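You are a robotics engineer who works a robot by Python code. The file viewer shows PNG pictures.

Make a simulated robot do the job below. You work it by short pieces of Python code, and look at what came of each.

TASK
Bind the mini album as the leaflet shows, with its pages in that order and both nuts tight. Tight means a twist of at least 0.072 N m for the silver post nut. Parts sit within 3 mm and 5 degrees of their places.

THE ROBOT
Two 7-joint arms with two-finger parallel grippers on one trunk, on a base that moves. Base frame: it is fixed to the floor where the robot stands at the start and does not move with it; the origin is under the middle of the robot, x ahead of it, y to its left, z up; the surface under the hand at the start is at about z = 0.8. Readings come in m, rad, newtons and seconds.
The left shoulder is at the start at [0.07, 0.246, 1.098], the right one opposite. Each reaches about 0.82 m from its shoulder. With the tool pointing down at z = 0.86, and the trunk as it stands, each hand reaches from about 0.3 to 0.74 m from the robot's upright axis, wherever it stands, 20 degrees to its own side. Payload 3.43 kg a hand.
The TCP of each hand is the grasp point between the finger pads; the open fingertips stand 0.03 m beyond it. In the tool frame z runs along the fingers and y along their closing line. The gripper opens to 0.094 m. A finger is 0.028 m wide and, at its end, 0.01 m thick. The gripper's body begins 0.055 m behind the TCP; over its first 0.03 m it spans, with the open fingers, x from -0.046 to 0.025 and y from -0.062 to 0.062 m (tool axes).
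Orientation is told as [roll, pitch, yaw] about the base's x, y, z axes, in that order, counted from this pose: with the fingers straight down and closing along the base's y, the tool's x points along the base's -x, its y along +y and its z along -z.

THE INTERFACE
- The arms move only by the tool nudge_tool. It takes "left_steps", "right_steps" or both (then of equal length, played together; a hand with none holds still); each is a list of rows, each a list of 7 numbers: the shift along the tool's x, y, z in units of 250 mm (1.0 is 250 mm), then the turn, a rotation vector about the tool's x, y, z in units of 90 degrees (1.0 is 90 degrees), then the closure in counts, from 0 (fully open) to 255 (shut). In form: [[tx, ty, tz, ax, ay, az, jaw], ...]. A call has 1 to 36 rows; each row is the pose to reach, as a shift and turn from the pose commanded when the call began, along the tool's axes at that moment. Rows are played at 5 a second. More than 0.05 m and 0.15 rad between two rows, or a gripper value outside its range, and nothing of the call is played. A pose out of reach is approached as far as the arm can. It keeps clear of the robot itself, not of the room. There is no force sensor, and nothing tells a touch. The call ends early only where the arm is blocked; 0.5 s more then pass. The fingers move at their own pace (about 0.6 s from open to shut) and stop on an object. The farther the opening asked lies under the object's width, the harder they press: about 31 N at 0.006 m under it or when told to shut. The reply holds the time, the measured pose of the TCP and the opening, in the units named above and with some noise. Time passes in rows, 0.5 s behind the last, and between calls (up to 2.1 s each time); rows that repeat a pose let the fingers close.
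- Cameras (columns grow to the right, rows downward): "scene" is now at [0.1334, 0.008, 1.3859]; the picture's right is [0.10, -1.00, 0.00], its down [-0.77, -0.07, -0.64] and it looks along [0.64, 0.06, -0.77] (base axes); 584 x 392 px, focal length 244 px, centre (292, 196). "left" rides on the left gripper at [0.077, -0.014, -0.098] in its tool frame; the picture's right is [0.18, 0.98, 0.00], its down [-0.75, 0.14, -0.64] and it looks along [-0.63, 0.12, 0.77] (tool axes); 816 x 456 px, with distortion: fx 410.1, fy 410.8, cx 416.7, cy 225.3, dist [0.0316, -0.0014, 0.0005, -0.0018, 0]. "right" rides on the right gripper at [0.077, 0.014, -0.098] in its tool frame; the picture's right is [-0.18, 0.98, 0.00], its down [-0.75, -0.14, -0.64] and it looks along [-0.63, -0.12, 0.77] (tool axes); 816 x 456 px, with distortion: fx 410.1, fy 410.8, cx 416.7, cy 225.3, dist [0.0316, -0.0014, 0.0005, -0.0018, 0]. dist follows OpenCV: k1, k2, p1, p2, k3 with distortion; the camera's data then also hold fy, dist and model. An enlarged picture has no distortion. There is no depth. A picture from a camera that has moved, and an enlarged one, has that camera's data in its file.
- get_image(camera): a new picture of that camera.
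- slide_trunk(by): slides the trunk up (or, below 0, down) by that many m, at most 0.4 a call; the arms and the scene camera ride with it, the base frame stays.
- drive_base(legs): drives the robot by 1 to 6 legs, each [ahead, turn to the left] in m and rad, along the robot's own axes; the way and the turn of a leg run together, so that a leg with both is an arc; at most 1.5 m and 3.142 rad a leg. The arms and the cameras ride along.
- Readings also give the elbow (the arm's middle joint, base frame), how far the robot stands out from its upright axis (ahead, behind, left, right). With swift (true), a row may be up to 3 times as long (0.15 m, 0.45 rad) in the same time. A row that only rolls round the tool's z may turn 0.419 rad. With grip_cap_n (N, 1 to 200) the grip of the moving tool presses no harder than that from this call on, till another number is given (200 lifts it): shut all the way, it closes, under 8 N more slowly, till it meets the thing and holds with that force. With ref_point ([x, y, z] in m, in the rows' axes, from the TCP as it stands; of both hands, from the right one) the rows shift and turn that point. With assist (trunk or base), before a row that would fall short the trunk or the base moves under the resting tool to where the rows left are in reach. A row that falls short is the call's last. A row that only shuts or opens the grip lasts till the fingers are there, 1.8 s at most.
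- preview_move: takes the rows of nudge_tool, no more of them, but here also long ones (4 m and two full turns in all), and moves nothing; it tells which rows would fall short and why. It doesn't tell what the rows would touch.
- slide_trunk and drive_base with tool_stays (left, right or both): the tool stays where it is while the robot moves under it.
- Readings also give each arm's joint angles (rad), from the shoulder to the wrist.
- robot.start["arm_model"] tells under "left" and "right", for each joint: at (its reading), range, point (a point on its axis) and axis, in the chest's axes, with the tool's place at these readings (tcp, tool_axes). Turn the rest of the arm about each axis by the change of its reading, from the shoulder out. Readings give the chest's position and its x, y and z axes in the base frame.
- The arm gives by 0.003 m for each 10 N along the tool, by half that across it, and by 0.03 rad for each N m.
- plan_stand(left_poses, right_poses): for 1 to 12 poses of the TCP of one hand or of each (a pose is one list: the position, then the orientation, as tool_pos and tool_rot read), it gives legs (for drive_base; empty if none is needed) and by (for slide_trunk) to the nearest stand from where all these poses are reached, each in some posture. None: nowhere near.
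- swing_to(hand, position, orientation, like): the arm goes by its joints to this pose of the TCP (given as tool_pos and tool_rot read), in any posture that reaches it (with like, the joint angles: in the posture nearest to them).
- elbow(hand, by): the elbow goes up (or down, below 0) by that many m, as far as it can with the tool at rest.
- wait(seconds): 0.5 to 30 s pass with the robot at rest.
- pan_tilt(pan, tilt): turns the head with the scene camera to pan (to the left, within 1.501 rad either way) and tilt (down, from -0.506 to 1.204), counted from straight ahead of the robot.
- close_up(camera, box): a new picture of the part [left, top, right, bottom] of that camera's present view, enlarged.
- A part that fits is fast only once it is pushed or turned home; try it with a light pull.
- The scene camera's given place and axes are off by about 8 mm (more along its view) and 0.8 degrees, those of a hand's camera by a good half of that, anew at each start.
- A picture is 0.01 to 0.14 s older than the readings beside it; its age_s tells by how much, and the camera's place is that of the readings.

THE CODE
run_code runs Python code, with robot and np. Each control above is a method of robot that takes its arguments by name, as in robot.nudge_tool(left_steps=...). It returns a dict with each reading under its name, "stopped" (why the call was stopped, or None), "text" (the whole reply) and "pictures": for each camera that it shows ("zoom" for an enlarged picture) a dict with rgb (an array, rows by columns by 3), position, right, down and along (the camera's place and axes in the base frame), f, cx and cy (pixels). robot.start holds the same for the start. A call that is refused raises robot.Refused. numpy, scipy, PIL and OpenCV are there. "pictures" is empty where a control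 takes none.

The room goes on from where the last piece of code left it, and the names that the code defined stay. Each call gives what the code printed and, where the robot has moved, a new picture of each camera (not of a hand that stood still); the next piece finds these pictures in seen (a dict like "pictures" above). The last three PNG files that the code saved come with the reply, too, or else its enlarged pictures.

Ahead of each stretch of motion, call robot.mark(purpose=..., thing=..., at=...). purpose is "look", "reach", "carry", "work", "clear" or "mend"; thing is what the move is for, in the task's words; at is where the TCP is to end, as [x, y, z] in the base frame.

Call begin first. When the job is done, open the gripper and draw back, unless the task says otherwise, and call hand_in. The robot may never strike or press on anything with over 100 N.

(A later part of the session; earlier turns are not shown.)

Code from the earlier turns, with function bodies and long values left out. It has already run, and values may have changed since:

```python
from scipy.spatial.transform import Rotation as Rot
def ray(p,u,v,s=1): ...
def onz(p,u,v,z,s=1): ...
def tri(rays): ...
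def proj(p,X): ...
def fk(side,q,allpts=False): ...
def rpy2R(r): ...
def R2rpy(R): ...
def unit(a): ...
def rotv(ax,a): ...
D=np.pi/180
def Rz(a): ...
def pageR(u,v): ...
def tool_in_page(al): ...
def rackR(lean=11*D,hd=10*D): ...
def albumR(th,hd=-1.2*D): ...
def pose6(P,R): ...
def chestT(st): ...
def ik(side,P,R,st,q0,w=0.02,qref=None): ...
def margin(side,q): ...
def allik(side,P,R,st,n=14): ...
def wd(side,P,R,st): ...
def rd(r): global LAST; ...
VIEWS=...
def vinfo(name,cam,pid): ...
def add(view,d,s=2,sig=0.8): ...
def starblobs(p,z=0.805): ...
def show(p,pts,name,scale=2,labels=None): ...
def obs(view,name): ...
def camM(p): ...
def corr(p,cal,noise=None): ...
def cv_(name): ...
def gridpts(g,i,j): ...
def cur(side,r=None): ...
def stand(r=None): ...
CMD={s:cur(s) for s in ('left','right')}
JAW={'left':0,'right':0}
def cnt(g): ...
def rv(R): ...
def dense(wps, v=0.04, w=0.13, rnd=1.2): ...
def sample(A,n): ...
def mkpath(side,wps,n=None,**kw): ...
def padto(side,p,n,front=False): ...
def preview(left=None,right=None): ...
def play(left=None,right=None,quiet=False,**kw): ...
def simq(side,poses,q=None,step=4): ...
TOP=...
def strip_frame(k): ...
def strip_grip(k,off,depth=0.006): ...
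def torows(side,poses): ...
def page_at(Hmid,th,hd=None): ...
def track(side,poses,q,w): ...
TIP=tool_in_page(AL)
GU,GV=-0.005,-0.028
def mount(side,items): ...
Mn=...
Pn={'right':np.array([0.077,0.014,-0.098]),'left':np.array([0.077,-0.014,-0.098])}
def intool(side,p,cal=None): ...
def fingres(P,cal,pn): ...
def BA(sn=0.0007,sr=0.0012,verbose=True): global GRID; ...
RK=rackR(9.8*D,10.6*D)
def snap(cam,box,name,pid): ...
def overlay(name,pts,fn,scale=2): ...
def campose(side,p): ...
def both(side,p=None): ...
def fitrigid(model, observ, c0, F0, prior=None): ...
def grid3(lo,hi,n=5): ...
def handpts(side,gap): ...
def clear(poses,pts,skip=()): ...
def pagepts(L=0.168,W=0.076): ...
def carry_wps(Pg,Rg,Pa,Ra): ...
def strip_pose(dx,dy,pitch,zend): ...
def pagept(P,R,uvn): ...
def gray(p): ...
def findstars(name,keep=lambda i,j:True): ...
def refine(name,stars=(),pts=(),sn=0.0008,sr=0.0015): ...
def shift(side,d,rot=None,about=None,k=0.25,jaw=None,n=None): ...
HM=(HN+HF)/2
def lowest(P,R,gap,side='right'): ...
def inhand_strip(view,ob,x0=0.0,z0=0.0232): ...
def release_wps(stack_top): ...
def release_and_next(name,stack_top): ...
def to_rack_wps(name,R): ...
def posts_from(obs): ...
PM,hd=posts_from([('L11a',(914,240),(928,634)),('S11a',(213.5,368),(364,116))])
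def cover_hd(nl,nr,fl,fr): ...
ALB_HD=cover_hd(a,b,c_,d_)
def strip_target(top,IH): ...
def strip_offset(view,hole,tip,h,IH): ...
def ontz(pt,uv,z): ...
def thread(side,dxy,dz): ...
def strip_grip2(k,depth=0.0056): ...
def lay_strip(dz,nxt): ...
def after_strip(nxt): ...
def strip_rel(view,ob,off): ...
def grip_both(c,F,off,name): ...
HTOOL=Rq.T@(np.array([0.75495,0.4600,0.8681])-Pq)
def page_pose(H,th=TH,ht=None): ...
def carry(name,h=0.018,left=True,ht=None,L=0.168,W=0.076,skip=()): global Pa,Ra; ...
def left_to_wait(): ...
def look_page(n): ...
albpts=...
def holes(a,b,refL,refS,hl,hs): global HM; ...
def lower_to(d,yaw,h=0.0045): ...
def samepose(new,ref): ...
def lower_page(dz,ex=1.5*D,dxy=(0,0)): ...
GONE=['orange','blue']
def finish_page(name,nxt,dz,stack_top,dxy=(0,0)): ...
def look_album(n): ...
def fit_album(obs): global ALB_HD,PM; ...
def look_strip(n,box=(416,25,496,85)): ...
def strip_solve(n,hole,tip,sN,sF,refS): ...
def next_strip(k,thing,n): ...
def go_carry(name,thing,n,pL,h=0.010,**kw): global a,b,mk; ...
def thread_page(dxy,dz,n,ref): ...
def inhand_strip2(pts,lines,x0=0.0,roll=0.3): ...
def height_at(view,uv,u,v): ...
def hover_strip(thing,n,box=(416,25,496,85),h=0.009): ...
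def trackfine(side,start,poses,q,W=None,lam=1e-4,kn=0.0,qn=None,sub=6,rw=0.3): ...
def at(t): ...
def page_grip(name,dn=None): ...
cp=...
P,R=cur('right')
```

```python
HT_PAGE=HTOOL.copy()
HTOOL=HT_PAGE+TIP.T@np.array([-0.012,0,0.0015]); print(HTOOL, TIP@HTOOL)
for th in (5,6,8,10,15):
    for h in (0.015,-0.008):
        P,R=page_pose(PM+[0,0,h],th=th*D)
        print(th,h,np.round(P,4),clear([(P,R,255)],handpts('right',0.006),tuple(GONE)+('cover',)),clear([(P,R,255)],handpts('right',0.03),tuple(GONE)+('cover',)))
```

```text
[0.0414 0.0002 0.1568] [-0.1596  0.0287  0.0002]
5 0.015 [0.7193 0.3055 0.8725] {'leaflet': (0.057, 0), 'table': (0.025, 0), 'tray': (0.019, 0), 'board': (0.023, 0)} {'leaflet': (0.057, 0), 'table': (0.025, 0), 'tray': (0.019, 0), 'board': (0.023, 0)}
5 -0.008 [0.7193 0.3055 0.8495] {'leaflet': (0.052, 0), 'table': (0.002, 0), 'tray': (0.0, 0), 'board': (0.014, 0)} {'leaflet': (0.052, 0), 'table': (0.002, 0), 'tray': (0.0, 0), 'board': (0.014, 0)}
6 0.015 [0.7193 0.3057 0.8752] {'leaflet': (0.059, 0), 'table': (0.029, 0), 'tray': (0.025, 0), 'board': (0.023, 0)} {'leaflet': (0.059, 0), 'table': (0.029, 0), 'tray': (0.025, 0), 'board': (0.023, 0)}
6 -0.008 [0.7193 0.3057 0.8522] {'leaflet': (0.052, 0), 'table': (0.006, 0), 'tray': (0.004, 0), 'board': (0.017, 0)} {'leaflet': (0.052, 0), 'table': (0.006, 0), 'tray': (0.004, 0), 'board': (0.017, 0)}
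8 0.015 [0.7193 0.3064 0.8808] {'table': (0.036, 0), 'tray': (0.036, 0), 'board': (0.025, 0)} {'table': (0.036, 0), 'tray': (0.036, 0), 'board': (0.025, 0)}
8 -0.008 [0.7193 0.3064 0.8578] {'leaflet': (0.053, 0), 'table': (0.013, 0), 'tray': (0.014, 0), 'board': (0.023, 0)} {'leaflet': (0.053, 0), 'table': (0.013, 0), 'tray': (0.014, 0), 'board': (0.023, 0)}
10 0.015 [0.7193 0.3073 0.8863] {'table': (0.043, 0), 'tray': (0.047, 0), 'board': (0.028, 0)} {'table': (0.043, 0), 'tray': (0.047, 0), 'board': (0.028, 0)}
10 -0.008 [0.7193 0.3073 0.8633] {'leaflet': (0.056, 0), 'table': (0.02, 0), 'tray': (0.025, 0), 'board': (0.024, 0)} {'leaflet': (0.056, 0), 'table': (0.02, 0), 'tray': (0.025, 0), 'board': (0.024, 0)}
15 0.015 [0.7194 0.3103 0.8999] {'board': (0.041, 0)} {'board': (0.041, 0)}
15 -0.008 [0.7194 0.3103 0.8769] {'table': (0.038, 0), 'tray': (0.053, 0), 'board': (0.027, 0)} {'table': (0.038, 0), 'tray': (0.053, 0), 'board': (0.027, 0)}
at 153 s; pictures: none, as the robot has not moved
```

```python
THC=10*D
def page_pose(H,th=THC,ht=None):
    R=albumR(th,ALB_HD)@TIP; return np.array(H)-R@(HTOOL if ht is None else ht),R
sv=JAW['right']; JAW['right']=255
pR=carry('cover',h=0.016,L=0.18,W=0.08,skip=tuple(GONE)); JAW['right']=sv
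pp=pagepts(0.18,0.08)
for i,(P,R,j) in enumerate(pR):
    X=P+pp@R.T; 
    print(i,np.round(P,3),'low',round(X[:,2].min(),3),clear([(P,R,j)],pp,tuple(GONE)+('cover',)))
r=preview(right=pR)
tf=trackfine('right',CMD['right'],pR,LAST['right_joint angles']); print(np.round(tf[-1][0],2),np.round(tf[-1][1],3),min(t[1][2] for t in tf))
```

```text
29 page {'table': (0.054, 25), 'tray': (0.055, 9), 'rack': (0.022, 0)} 
hand {'table': (0.044, 28), 'tray': (0.048, 28), 'board': (0.029, 28)}
0 [ 0.802 -0.214  0.991] low 0.818 {'table': (0.017, 0), 'rack': (0.0, 0)}
1 [ 0.804 -0.213  1.002] low 0.829 {'table': (0.028, 0), 'rack': (0.0, 0)}
2 [ 0.807 -0.213  1.018] low 0.845 {'table': (0.044, 0), 'rack': (0.007, 0)}
3 [ 0.809 -0.21   1.033] low 0.86 {'table': (0.059, 0), 'rack': (0.022, 0)}
4 [ 0.806 -0.185  1.042] low 0.869 {'rack': (0.031, 0)}
5 [ 0.799 -0.147  1.047] low 0.875 {'rack': (0.037, 0)}
6 [ 0.793 -0.108  1.053] low 0.88 {'rack': (0.042, 0)}
7 [ 0.787 -0.069  1.058] low 0.885 {'rack': (0.047, 0)}
8 [ 0.779 -0.033  1.062] low 0.889 {'rack': (0.054, 0)}
9 [ 0.769 -0.009  1.06 ] low 0.886 {}
10 [0.757 0.012 1.056] low 0.883 {}
11 [0.746 0.033 1.053] low 0.882 {}
12 [0.734 0.054 1.049] low 0.883 {'tray': (0.055, 0)}
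13 [0.722 0.075 1.046] low 0.885 {'tray': (0.057, 0)}
14 [0.711 0.095 1.042] low 0.889 {}
15 [0.699 0.116 1.039] low 0.894 {}
16 [0.688 0.137 1.035] low 0.901 {}
17 [0.676 0.158 1.032] low 0.908 {}
18 [0.673 0.178 1.022] low 0.911 {}
19 [0.68  0.198 1.006] low 0.907 {}
20 [0.688 0.217 0.989] low 0.904 {}
21 [0.696 0.237 0.972] low 0.901 {}
22 [0.704 0.257 0.955] low 0.897 {}
23 [0.712 0.276 0.939] low 0.894 {}
24 [0.718 0.294 0.922] low 0.888 {}
25 [0.719 0.304 0.905] low 0.873 {}
26 [0.719 0.307 0.894] low 0.862 {}
27 [0.719 0.307 0.888] low 0.856 {'table': (0.055, 0)}
28 [0.719 0.307 0.887] low 0.855 {'table': (0.054, 0)}
preview 29 rows: every row is in reach
[ 1.56 -0.4   0.43  1.21 -0.81  1.04  1.01] [ 0.581 -0.046  1.192] 1.1916547733647342
at 153 s; pictures: scene
```

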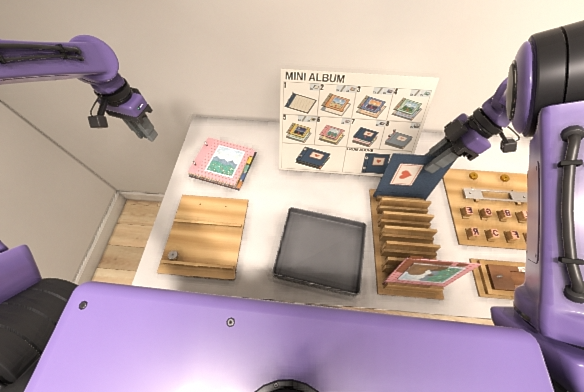

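```python
robot.mark(purpose='reach',thing='front cover',at=[float(x) for x in CMD['right'][0]])
P,R=CMD['right']
play(right=[(P,R,255)]*3)
assert 0.001<LAST['right_finger_gap']<0.008, LAST['right_finger_gap']
go_carry('cover','front cover',41,None,h=0.016,L=0.18,W=0.08)
```

```text
right t 154.0 pos [ 0.8026 -0.213   0.9886] err mm [ 0.8  0.5 -0.8] rot mrad [-1.9  3.2 -4.1] gap 0.0067 q [ 2.1  -0.11 -0.59  1.43 -2.68  1.6   0.29] el [0.5987, -0.1548, 1.3439]
29 page {'table': (0.054, 25), 'tray': (0.055, 9), 'rack': (0.022, 0)} 
hand {'table': (0.044, 28), 'tray': (0.048, 28), 'board': (0.029, 28)}
preview 29 rows: every row is in reach
right t 160.2 pos [0.7176 0.3083 0.8874] err mm [-1.7  1.   0.1] rot mrad [-0.5 -2.6  2.5] gap 0.0067 q [ 1.43 -0.2   0.71  1.21 -0.95  0.89  0.82] el [0.6003, -0.0917, 1.1582]
{'pN': [839.4, 285.2], 'pF': [857.2, 729.0], 'nl': [983.0, -28.6], 'fl': [969.5, 768.6], 'nr': [-281.2, -271.5], 'fr': [95.8, 652.5]}
{'pN': [290.4, 441.0], 'pF': [431.3, 205.0], 'nl': [231.5, 623.4], 'fl': [487.1, 188.5], 'nr': [842.8, 791.3], 'fr': [1054.1, 330.7]}
right reading-cmd [-1.7  1.   0.1] [-0.5 -2.6  2.5] cam-cmd [ 0.1  1.3 -0.3] [ 0.4 -1.3  3.2]
at 160 s; pictures: scene, right, a.png, b.png
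```

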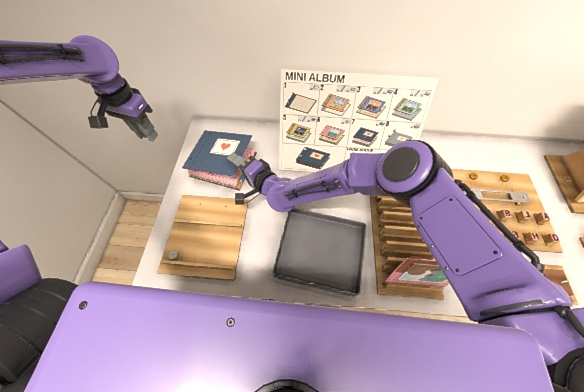

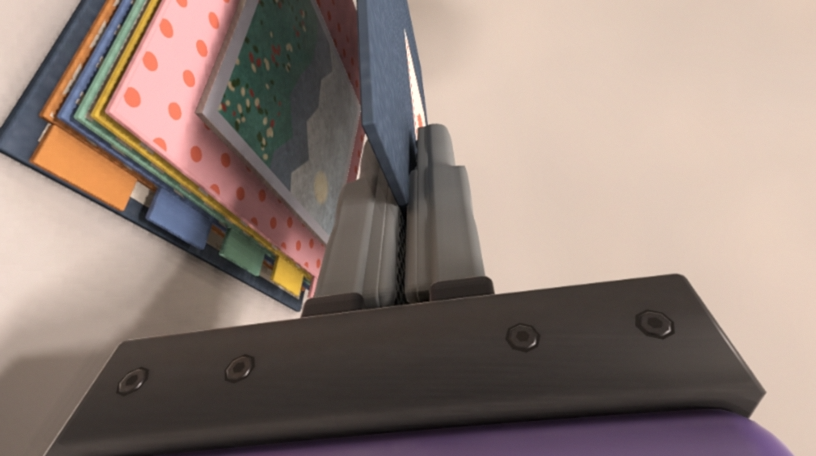

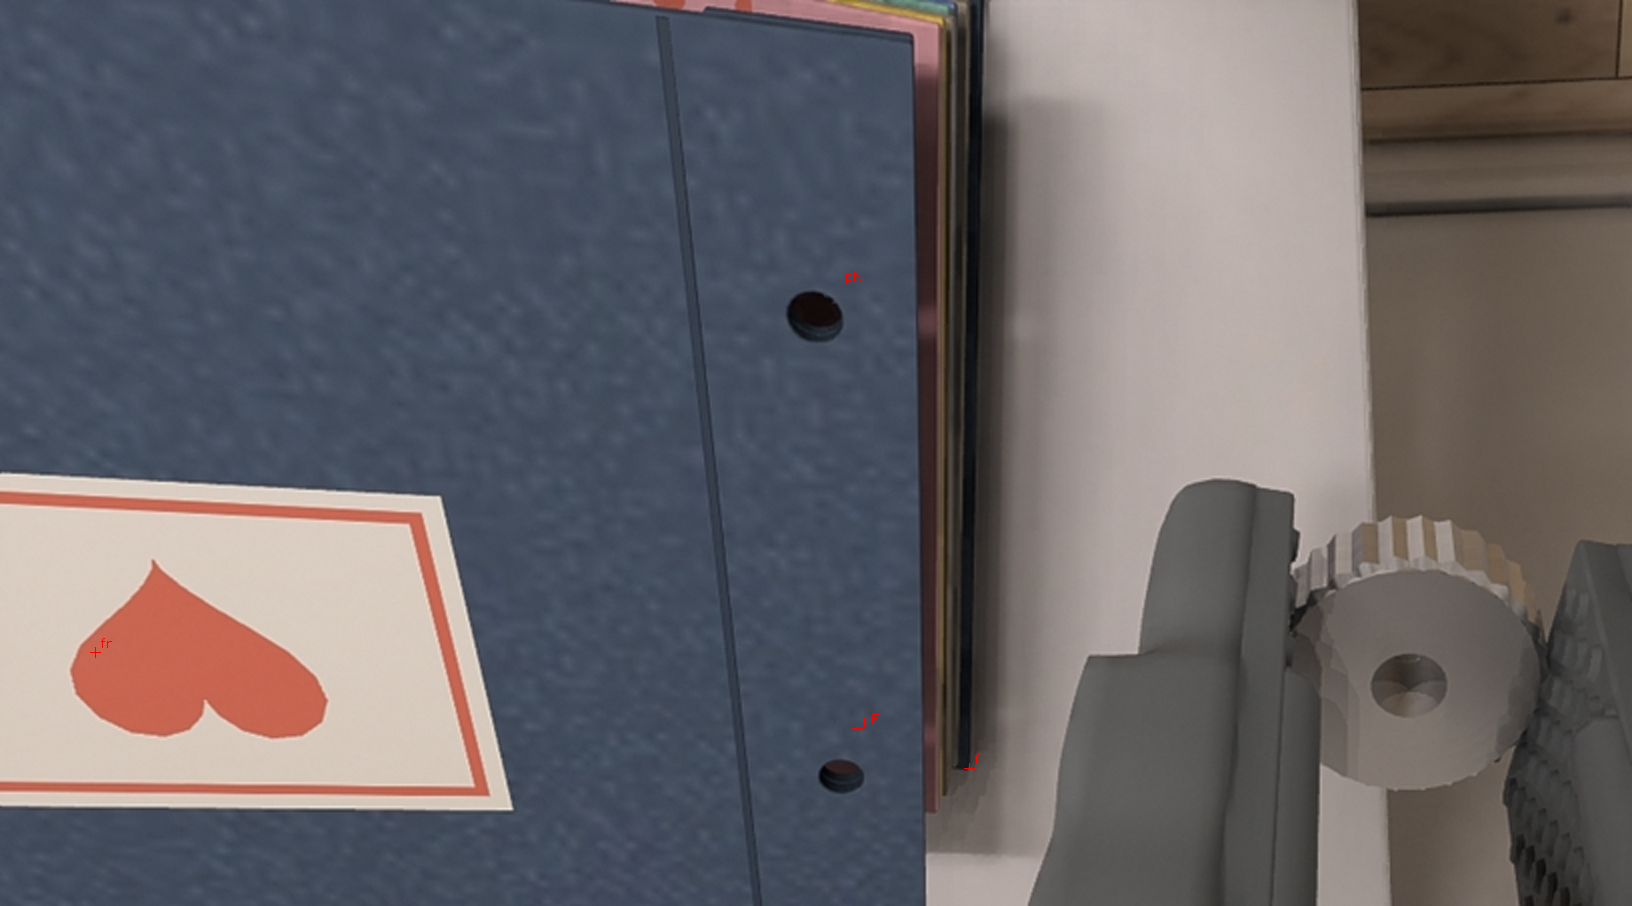

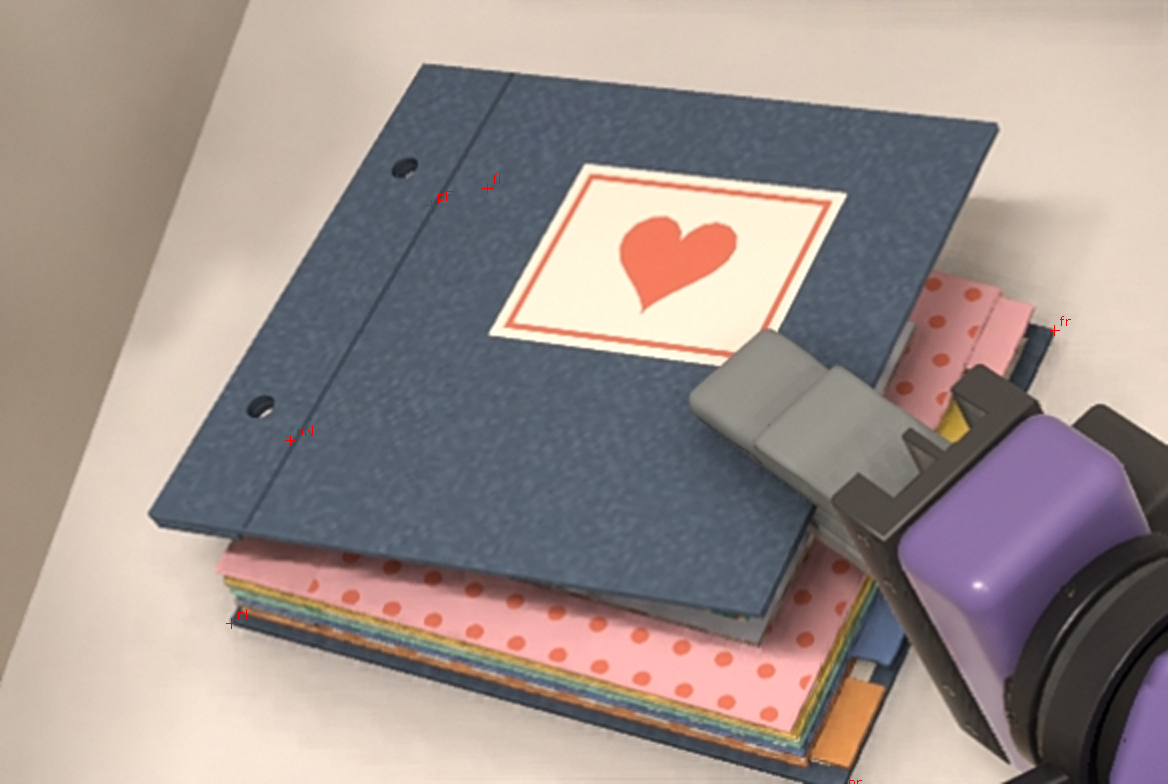

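```python
def crop(name,pts,r=45,sc=5,fn='a.png'):
    from PIL import Image,ImageDraw
    im=Image.fromarray(VIEWS[name]['rgb']) if 'rgb' in VIEWS[name] else None
    W=Image.new('RGB',(2*r*sc*len(pts),2*r*sc))
    big=im.resize((im.width*2,im.height*2),Image.BICUBIC)
    for i,(u,v) in enumerate(pts):
        u,v=int(round(u)),int(round(v)); c=big.crop((u-r,v-r,u+r,v+r)).resize((2*r*sc,2*r*sc),Image.BICUBIC)
        c=Image.fromarray(np.clip((np.asarray(c)/255.)**0.7*255,0,255).astype('uint8'))
        d=ImageDraw.Draw(c)
        for k in range(-40,41,10):
            d.line([((r+k)*sc,0),((r+k)*sc,8 if k else 20)],fill='red'); d.line([(0,(r+k)*sc),(8 if k else 20,(r+k)*sc)],fill='red')
        d.line([(r*sc-4,r*sc),(r*sc+4,r*sc)],fill='yellow'); d.line([(r*sc,r*sc-4),(r*sc,r*sc+4)],fill='yellow'); d.text((24,24),f'{u},{v}',fill='yellow')
        W.paste(c,(i*2*r*sc,0))
    W.save(fn)
print(VIEWS['L41a'].keys())
crop('L41a',[(815,316),(842,776),(969,769)],fn='a.png'); crop('S41a',[(261,406),(405,167),(230,621),(1054,328)],r=30,fn='b.png')
```

```text
dict_keys(['position', 'right', 'down', 'along', 'f', 'cx', 'cy', 'age_s', 'rgb'])
at 160 s; pictures: a.png, b.png
```

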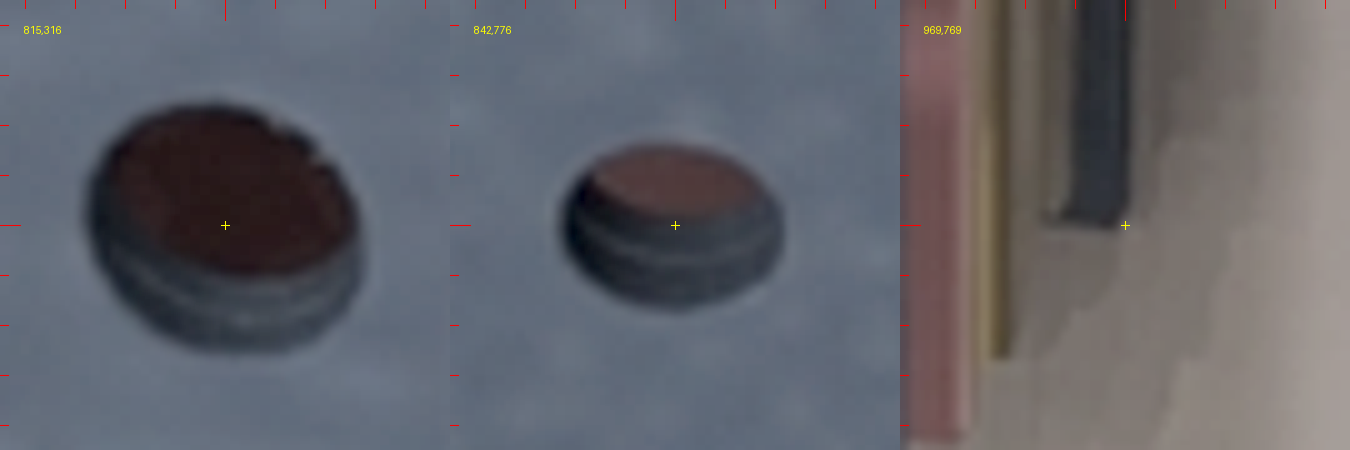

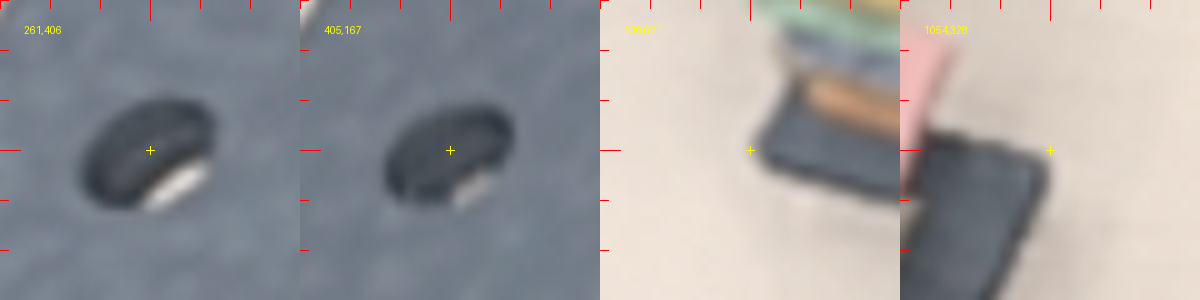

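```python
samepose('L41a','L37a')
d,yaw=holes('L41a','S41a',None,{'nl':(231,621),'fr':(1054,329.5)},[(815,316.3),(841.5,776)],[(260.7,406.7),(405,168)])
print(overlay('L41a',albpts(),'a.png'))
# cover plane from label corners and outer corners
pl,ps=cv_('L41a'),cv_('S41a')
for l,s in [((441,497),(489,334)),((513,810),(584,164)),((154,561),(642,314))]:
    H,e=tri([ray(pl,*l,2),ray(ps,*s,2)]); print(np.round((H-HM)*1e3,1),np.round(e[0]*2e3,2), np.degrees(np.arctan2((H-HM)[2],(H-HM)@albumR(0,ALB_HD)[:,0])))
```

```text
S41a 2 noise [-0.1 -0.1 -0.1 -0.5  0.1  0.6] rms px 0.11
pN [-2.05  1.07 16.57] miss 0.01
pF [-1.92  1.48 16.26] miss 0.04
yaw off mrad 4.9
{'pN': [837.5, 286.7], 'pF': [855.9, 730.0], 'nl': [980.8, -27.2], 'fl': [968.4, 769.4], 'nr': [-282.9, -269.0], 'fr': [95.1, 653.8]}
[-10.8 -52.7  10.4] 0.09 11.109610874388748
[ 48.7 -53.8  10.6] 0.1 11.432441851937035
[  1.4 -92.3  17.7] 0.26 10.840201190017051
at 160 s; pictures: a.png
```

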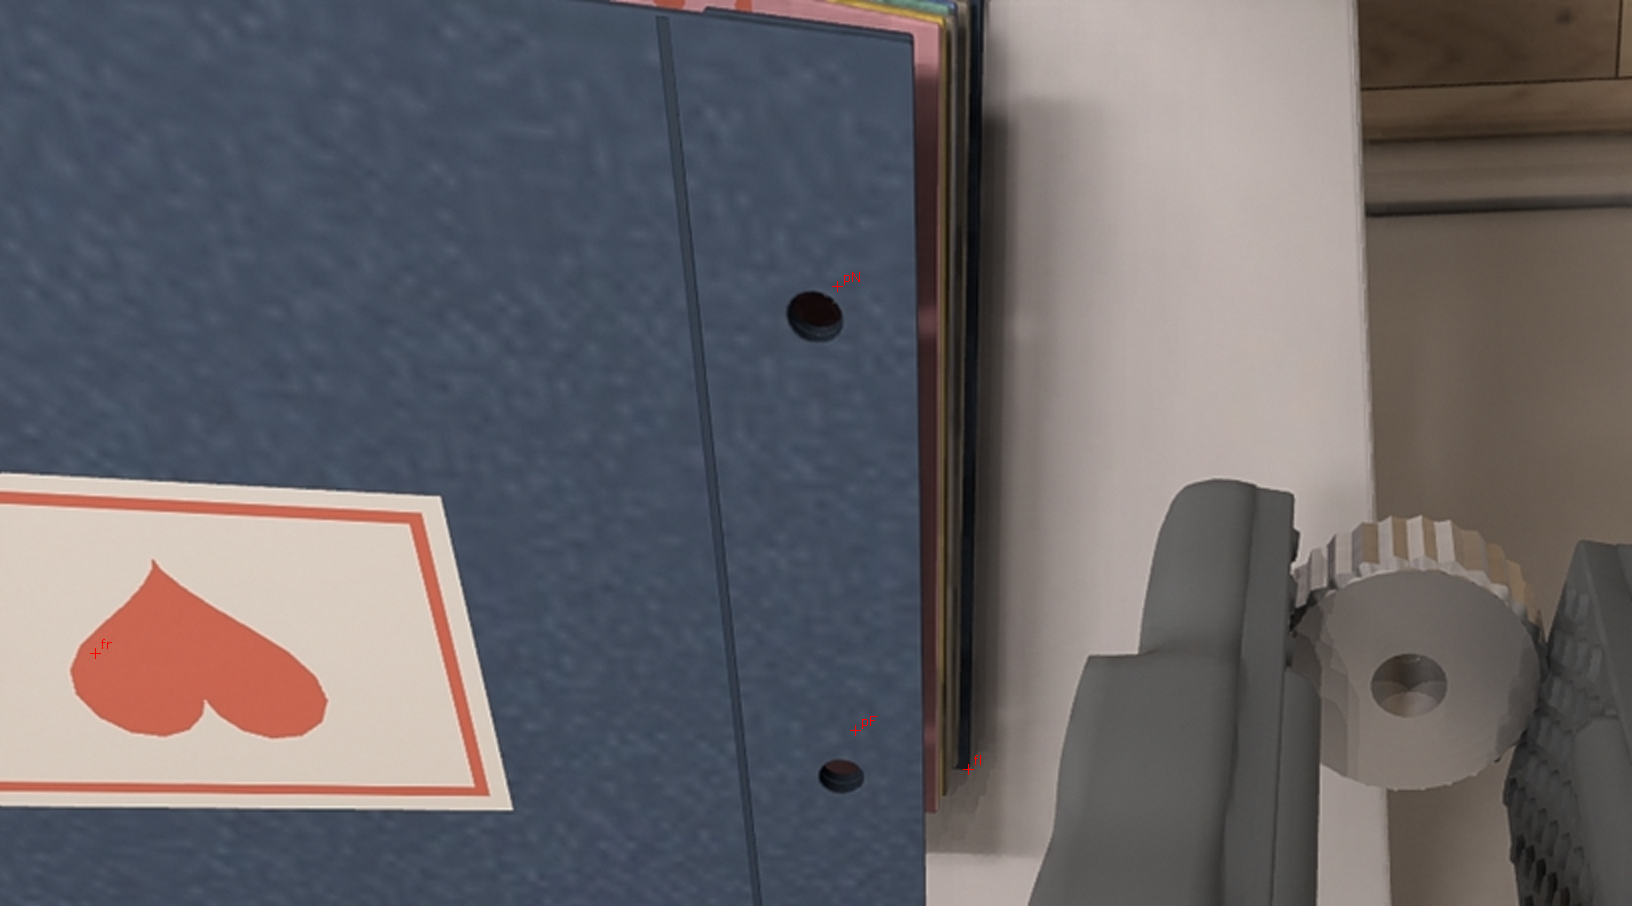

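```python
P,R=CMD['right']; Q=Rz(-0.0035); Hh=P+R@HTOOL
P2=Hh+Q@(P-Hh)+[0.0016,0.0001,0]; R2=Q@R
pR=mkpath('right',[(P2+[0,0,-0.005],R2,255,0.08),(P2+[0,0,-0.0136],R2,255,0.08)],rnd=0.5)
robot.mark(purpose='carry',thing='front cover',at=[float(x) for x in pR[-1][0]])
play(right=pR); both('right')
a,b=look_page(42); samepose(a,'L37a'); mk=albpts()
print(overlay(a,mk,'a.png'));print(overlay(b,mk,'b.png'))
crop(a,[(837,287),(856,730),(969,769)],fn='c.png')
```

```text
right t 161.9 pos [0.7202 0.3082 0.8733] err mm [-0.2  0.7 -0.4] rot mrad [-2.8 -2.6 -0.2] gap 0.0067 q [ 1.39 -0.21  0.7   1.16 -0.97  0.89  0.84] el [0.597, -0.0896, 1.1503]
right reading-cmd [-0.2  0.7 -0.4] [-2.8 -2.6 -0.2] cam-cmd [-0.4  1.  -1.9] [-2.4 -0.3  0.2]
{'pN': [837.5, 286.7], 'pF': [855.9, 730.0], 'nl': [980.8, -27.2], 'fl': [968.4, 769.4], 'nr': [-282.9, -269.0], 'fr': [95.1, 653.8]}
{'pN': [290.3, 440.6], 'pF': [431.2, 204.6], 'nl': [231.4, 623.1], 'fl': [487.0, 188.1], 'nr': [842.8, 791.0], 'fr': [1054.1, 330.4]}
at 162 s; pictures: scene, right, a.png, b.png, c.png
```

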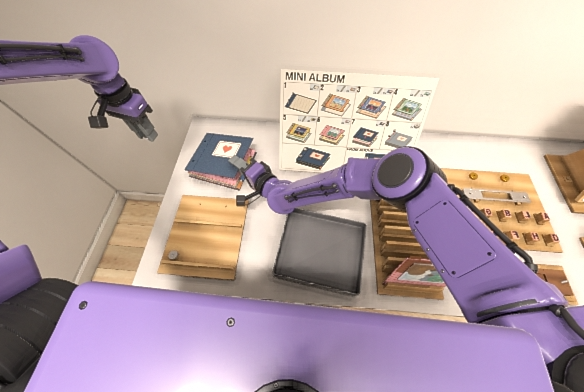

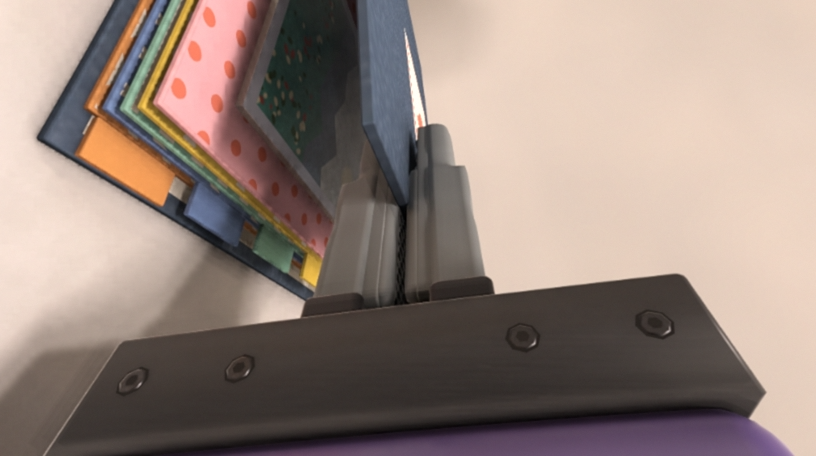

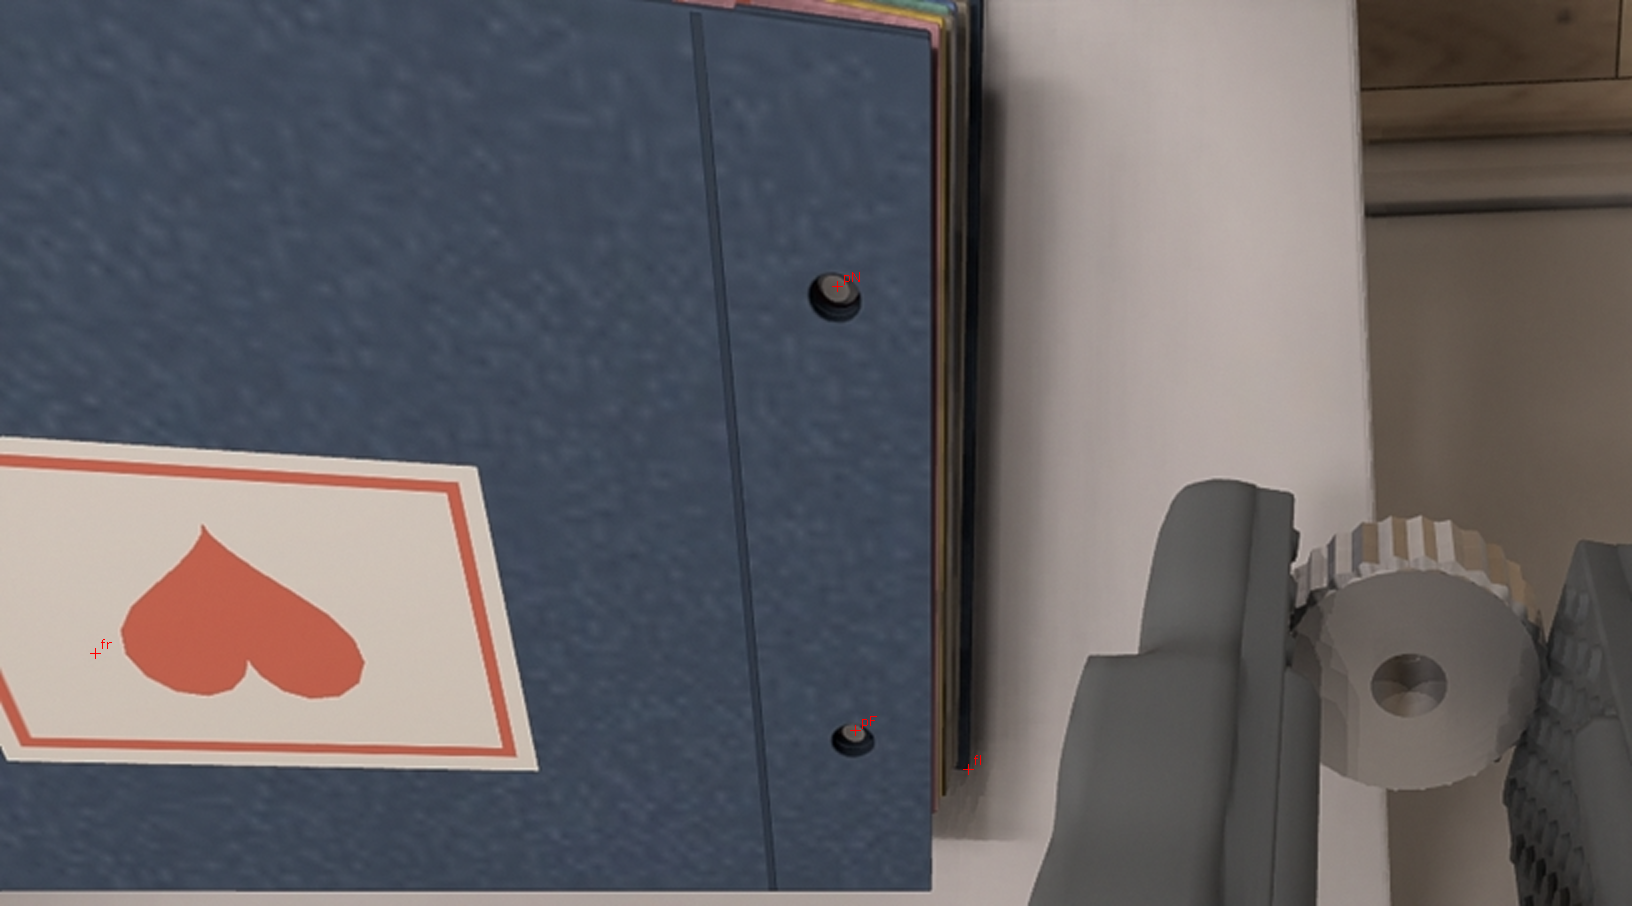

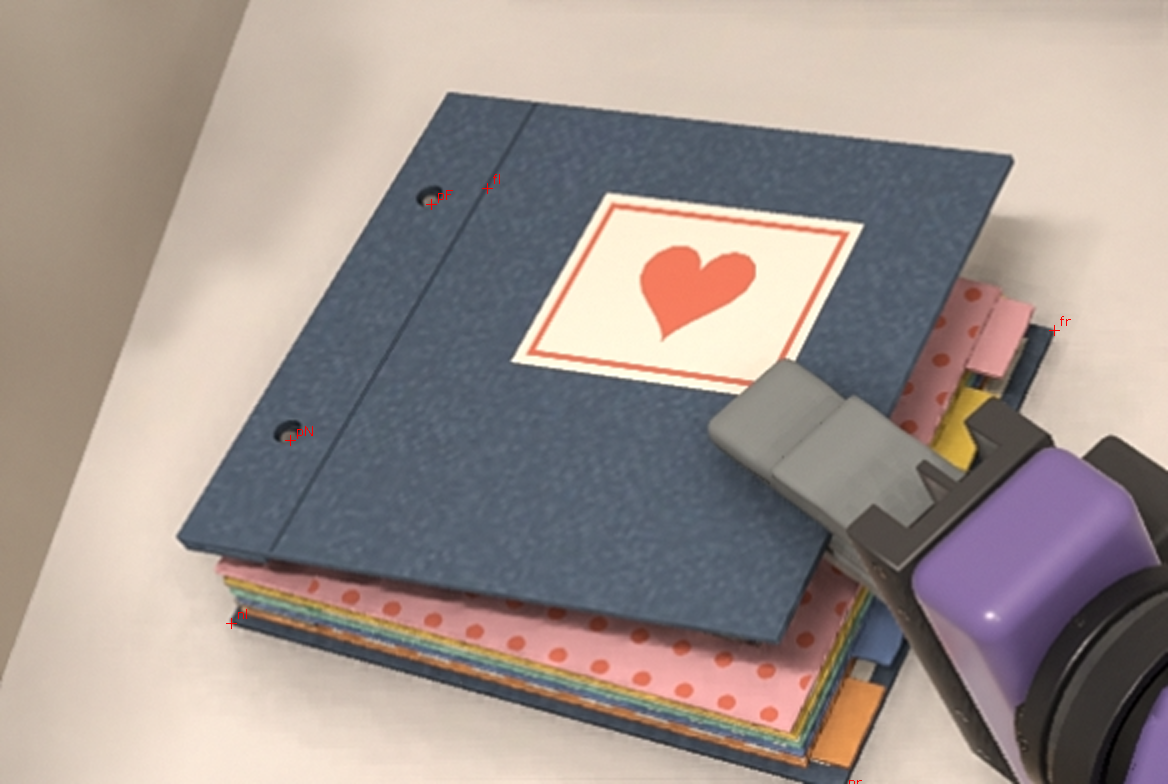

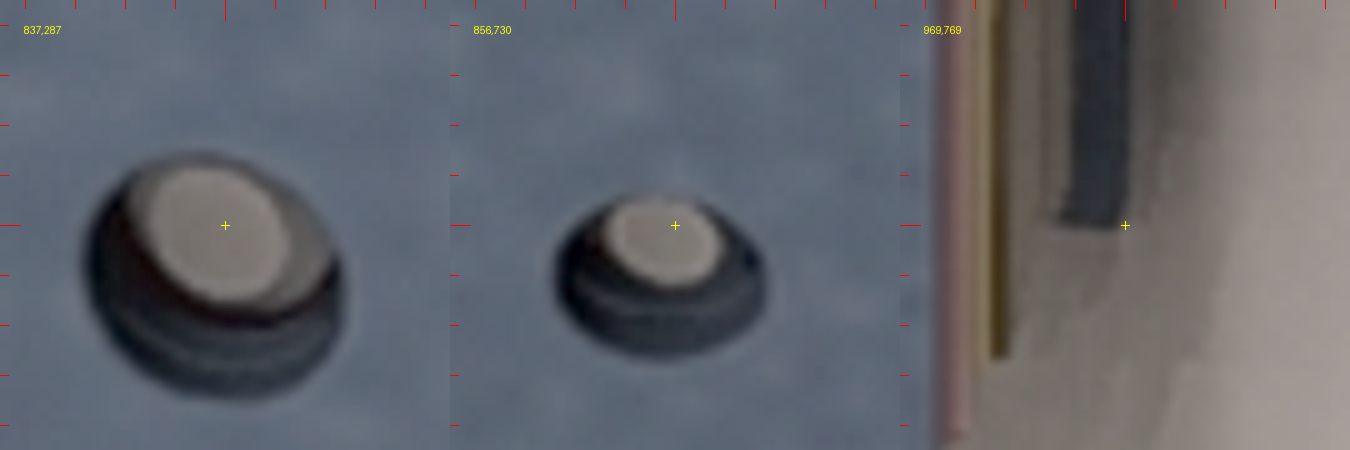

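```python
def tipM(a): return np.array([[-np.sin(a),0,-np.cos(a)],[-np.cos(a),0,np.sin(a)],[0,1,0]])
def press_pose(z,u=0.125,v=-0.04,phi=32*D,a=0*D):
    A=albumR(0,ALB_HD); R=albumR(phi,ALB_HD)@tipM(a); X=PM+A@[u,v,0]; X[2]=z
    return X-R@np.array([0,-0.0105,0.029]),R
p1=lower_page(0.0095,ex=1.0*D); sv=CMD['right']; CMD['right']=p1[-1][:2]
g,Pw=release_wps(0.8295); P,R=CMD['right']; j=cnt(g)
p2=[(P,R,(255+j)/2),(P,R,j),(P,R,j)]; sj=JAW['right']; JAW['right']=j
Ph,Rh=press_pose(0.833+0.012)
uax=albumR(0,ALB_HD)[:,0]
Rm=R@Rot.from_rotvec(rv(R.T@Rh)*0.5).as_matrix()
p2+=mkpath('right',[(Pw,R,j,0.35),(Pw+[0,0,0.02]-uax*0.01,Rm,255,0.8),(Ph,Rh,255,0.7)],rnd=0.9); JAW['right']=sj; CMD['right']=sv
for i,(P_,R_,j_) in enumerate(p1+p2):
    gap=0.094*(1-j_/255); X=P_+np.array([[x,-max(gap,0.004)/2-0.011,0.03] for x in(-.014,.014)])@R_.T; Y=(X-PM)@albumR(0,ALB_HD)
    print(i,np.round(P_,4),round(j_),'tip u',np.round(Y[:,0],3),'z',np.round(X[:,2],4),clear([(P_,R_,j_)],handpts('right',gap),tuple(GONE)))
r=preview(right=p1+p2)
tf=trackfine('right',CMD['right'],p1+p2,LAST['right_joint angles']); print(np.round(tf[-1][0],2),np.round(tf[-1][1],3))
Pp,Rp=press_pose(0.833)
for k in ('pN','pF'):
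    x=Rp.T@(albpts()[k]-Pp)-Pn['right']; c=Mn['right'].T@x; print(k,np.round([416+410*c[0]/c[2],225+410*c[1]/c[2]]),np.round(c,3))
```

```text
opening 0.03 low finger 0.8350673828082116
0 [0.7204 0.3076 0.8725] 255 tip u [0.138 0.127] z [0.856  0.8539] {'leaflet': (0.059, 0), 'table': (0.029, 0), 'tray': (0.034, 0), 'board': (0.025, 0)}
1 [0.7204 0.3079 0.8681] 255 tip u [0.138 0.126] z [0.8513 0.8491] {'leaflet': (0.058, 0), 'table': (0.025, 0), 'tray': (0.032, 0), 'board': (0.024, 0)}
2 [0.7204 0.308  0.8669] 255 tip u [0.138 0.126] z [0.8501 0.8478] {'leaflet': (0.057, 0), 'table': (0.024, 0), 'tray': (0.031, 0), 'board': (0.024, 0)}
3 [0.7204 0.308  0.8669] 214 tip u [0.139 0.128] z [0.8447 0.8424] {'leaflet': (0.057, 0), 'table': (0.024, 0), 'tray': (0.031, 0), 'board': (0.024, 0)}
4 [0.7204 0.308  0.8669] 174 tip u [0.141 0.129] z [0.8373 0.8351] {'leaflet': (0.057, 0), 'table': (0.024, 0), 'tray': (0.031, 0), 'board': (0.024, 0)}
5 [0.7204 0.308  0.8669] 174 tip u [0.141 0.129] z [0.8373 0.8351] {'leaflet': (0.057, 0), 'table': (0.024, 0), 'tray': (0.031, 0), 'board': (0.024, 0)}
6 [0.7203 0.3056 0.867 ] 174 tip u [0.143 0.131] z [0.8374 0.8351] {'leaflet': (0.056, 0), 'table': (0.024, 0), 'tray': (0.031, 0), 'board': (0.026, 0)}
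7 [0.72   0.2935 0.8672] 174 tip u [0.155 0.143] z [0.8376 0.8353] {'leaflet': (0.052, 0), 'table': (0.025, 0), 'tray': (0.029, 0), 'board': (0.031, 0)}
8 [0.7197 0.28   0.8674] 174 tip u [0.169 0.157] z [0.8378 0.8356] {'leaflet': (0.05, 0), 'table': (0.025, 0), 'tray': (0.027, 0), 'board': (0.035, 0)}
9 [0.7193 0.2665 0.8677] 174 tip u [0.182 0.17 ] z [0.8381 0.8358] {'leaflet': (0.052, 0), 'table': (0.025, 0), 'tray': (0.022, 0), 'board': (0.036, 0)}
10 [0.719  0.2554 0.8689] 178 tip u [0.193 0.182] z [0.8398 0.8375] {'leaflet': (0.055, 0), 'table': (0.027, 0), 'tray': (0.019, 0), 'board': (0.043, 0)}
11 [0.719  0.2566 0.875 ] 202 tip u [0.191 0.181] z [0.8489 0.8466] {'leaflet': (0.056, 0), 'table': (0.037, 0), 'tray': (0.032, 0), 'board': (0.056, 0)}
12 [0.7191 0.2601 0.8821] 231 tip u [0.186 0.178] z [0.8592 0.8572] {'leaflet': (0.057, 0), 'table': (0.049, 0), 'tray': (0.046, 0)}
13 [0.7184 0.267  0.8861] 253 tip u [0.178 0.172] z [0.8637 0.8621] {'leaflet': (0.056, 0), 'table': (0.058, 0), 'tray': (0.059, 0)}
14 [0.7153 0.2839 0.8812] 255 tip u [0.161 0.158] z [0.8573 0.856 ] {'leaflet': (0.052, 0), 'table': (0.057, 0)}
15 [0.712  0.3017 0.8754] 255 tip u [0.144 0.142] z [0.85   0.8493] {'leaflet': (0.054, 0), 'table': (0.05, 0), 'board': (0.052, 0)}
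16 [0.709  0.3176 0.8703] 255 tip u [0.129 0.128] z [0.8436 0.8435] {'leaflet': (0.058, 0), 'table': (0.044, 0), 'board': (0.047, 0)}
17 [0.7084 0.3208 0.8693] 255 tip u [0.125 0.125] z [0.8423 0.8423] {'leaflet': (0.058, 0), 'table': (0.043, 0), 'board': (0.046, 0)}
preview 18 rows: every row is in reach
[ 1.6  -0.37  0.48  1.01 -1.85  0.47  2.17] [ 0.586 -0.052  1.202]
pN [537.  42.] [ 0.064 -0.096  0.216]
pF [537. 174.] [ 0.079 -0.033  0.269]
at 162 s; pictures: scene
```

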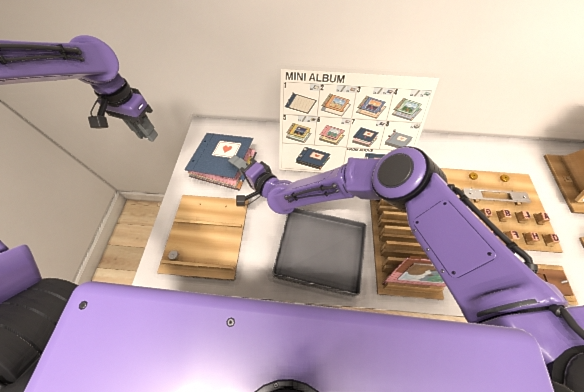

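```python
p1=lower_page(0.0095,ex=-1.0*D); sv=CMD['right']; CMD['right']=p1[-1][:2]
g,Pw=release_wps(0.8295); P,R=CMD['right']; j=cnt(g)
p2=[(P,R,(255+j)/2),(P,R,j),(P,R,j)]; sj=JAW['right']; JAW['right']=j
PRESS=dict(u=0.125,v=-0.047,phi=33*D)
Ph,Rh=press_pose(0.833+0.013,**PRESS)
Rm=R@Rot.from_rotvec(rv(R.T@Rh)*0.5).as_matrix()
p2+=mkpath('right',[(Pw+[0,0,0.002],R,j,0.35),(Pw+[0,0,0.026]-uax*0.01,Rm,255,0.8),(Ph,Rh,255,0.7)],rnd=0.9); JAW['right']=sj; CMD['right']=sv
print(len(p1),len(p2),clear(p1+p2,handpts('right',0.02),tuple(GONE)))
for i,(P_,R_,j_) in enumerate(p1+p2):
    gap=0.094*(1-j_/255); X=P_+np.array([[x,-max(gap,0.004)/2-0.011,0.03] for x in(-.014,.014)])@R_.T; Y=(X-PM)@albumR(0,ALB_HD)
    print(i,'tip u',np.round(Y[:,0],3),'z',np.round(X[:,2],4))
r=preview(right=p1+p2); assert 'every row' in r['text']
robot.mark(purpose='carry',thing='front cover',at=[float(x) for x in p1[-1][0]])
play(right=p1)
robot.mark(purpose='clear',thing='front cover',at=[float(x) for x in p2[8][0]])
play(right=p2[:9],quiet=True)
robot.mark(purpose='reach',thing='album, to steady it',at=[float(x) for x in Ph])
play(right=p2[9:])
look_album(43); snap('right',[420,0,700,240],'R43a','R43'); overlay('R43a',albpts(),'c.png')
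```

```text
opening 0.022 low finger 0.8345144305732555
3 15 {'leaflet': (0.047, 8), 'table': (0.017, 2), 'tray': (0.013, 10), 'board': (0.024, 5)}
0 tip u [0.138 0.127] z [0.8545 0.8525]
1 tip u [0.139 0.127] z [0.8479 0.846 ]
2 tip u [0.139 0.127] z [0.8453 0.8434]
3 tip u [0.139 0.127] z [0.8418 0.8399]
4 tip u [0.14  0.128] z [0.8364 0.8345]
5 tip u [0.14  0.128] z [0.8364 0.8345]
6 tip u [0.143 0.131] z [0.8365 0.8347]
7 tip u [0.155 0.143] z [0.8372 0.8353]
8 tip u [0.169 0.157] z [0.8379 0.8361]
9 tip u [0.183 0.171] z [0.8387 0.8369]
10 tip u [0.193 0.182] z [0.8414 0.8395]
11 tip u [0.19  0.181] z [0.8507 0.8488]
12 tip u [0.186 0.178] z [0.8606 0.8588]
13 tip u [0.178 0.173] z [0.8642 0.8627]
14 tip u [0.161 0.158] z [0.8579 0.8567]
15 tip u [0.144 0.142] z [0.8509 0.8502]
16 tip u [0.129 0.128] z [0.8446 0.8445]
17 tip u [0.126 0.126] z [0.8434 0.8434]
preview 18 rows: every row is in reach
right t 162.9 pos [0.7189 0.3071 0.8618] err mm [-1.5  0.1  0.4] rot mrad [-1.5 -2.5  0. ] gap 0.0067 q [ 1.34 -0.23  0.68  1.09 -1.02  0.91  0.88] el [0.5908, -0.0872, 1.1337]
right t 167.7 pos [0.7007 0.3211 0.873 ] err mm [-0.7 -0.3  2.4] rot mrad [-1.8  1.   1.9] gap 0.0 q [ 1.62 -0.34  0.55  1.06 -1.87  0.4   2.19] el [0.5887, -0.0578, 1.2094]
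{'pN': [579.8, 200.0], 'pF': [592.0, 512.9], 'nl': [680.9, -21.1], 'fl': [671.0, 540.9], 'nr': [-210.0, -192.5], 'fr': [55.2, 459.0]}
{'pN': [199.6, 343.2], 'pF': [351.6, 89.0], 'nl': [136.2, 540.0], 'fl': [412.0, 71.4], 'nr': [795.1, 720.8], 'fr': [1023.1, 224.5]}
at 168 s; pictures: scene, right, a.png, b.png, c.png
```

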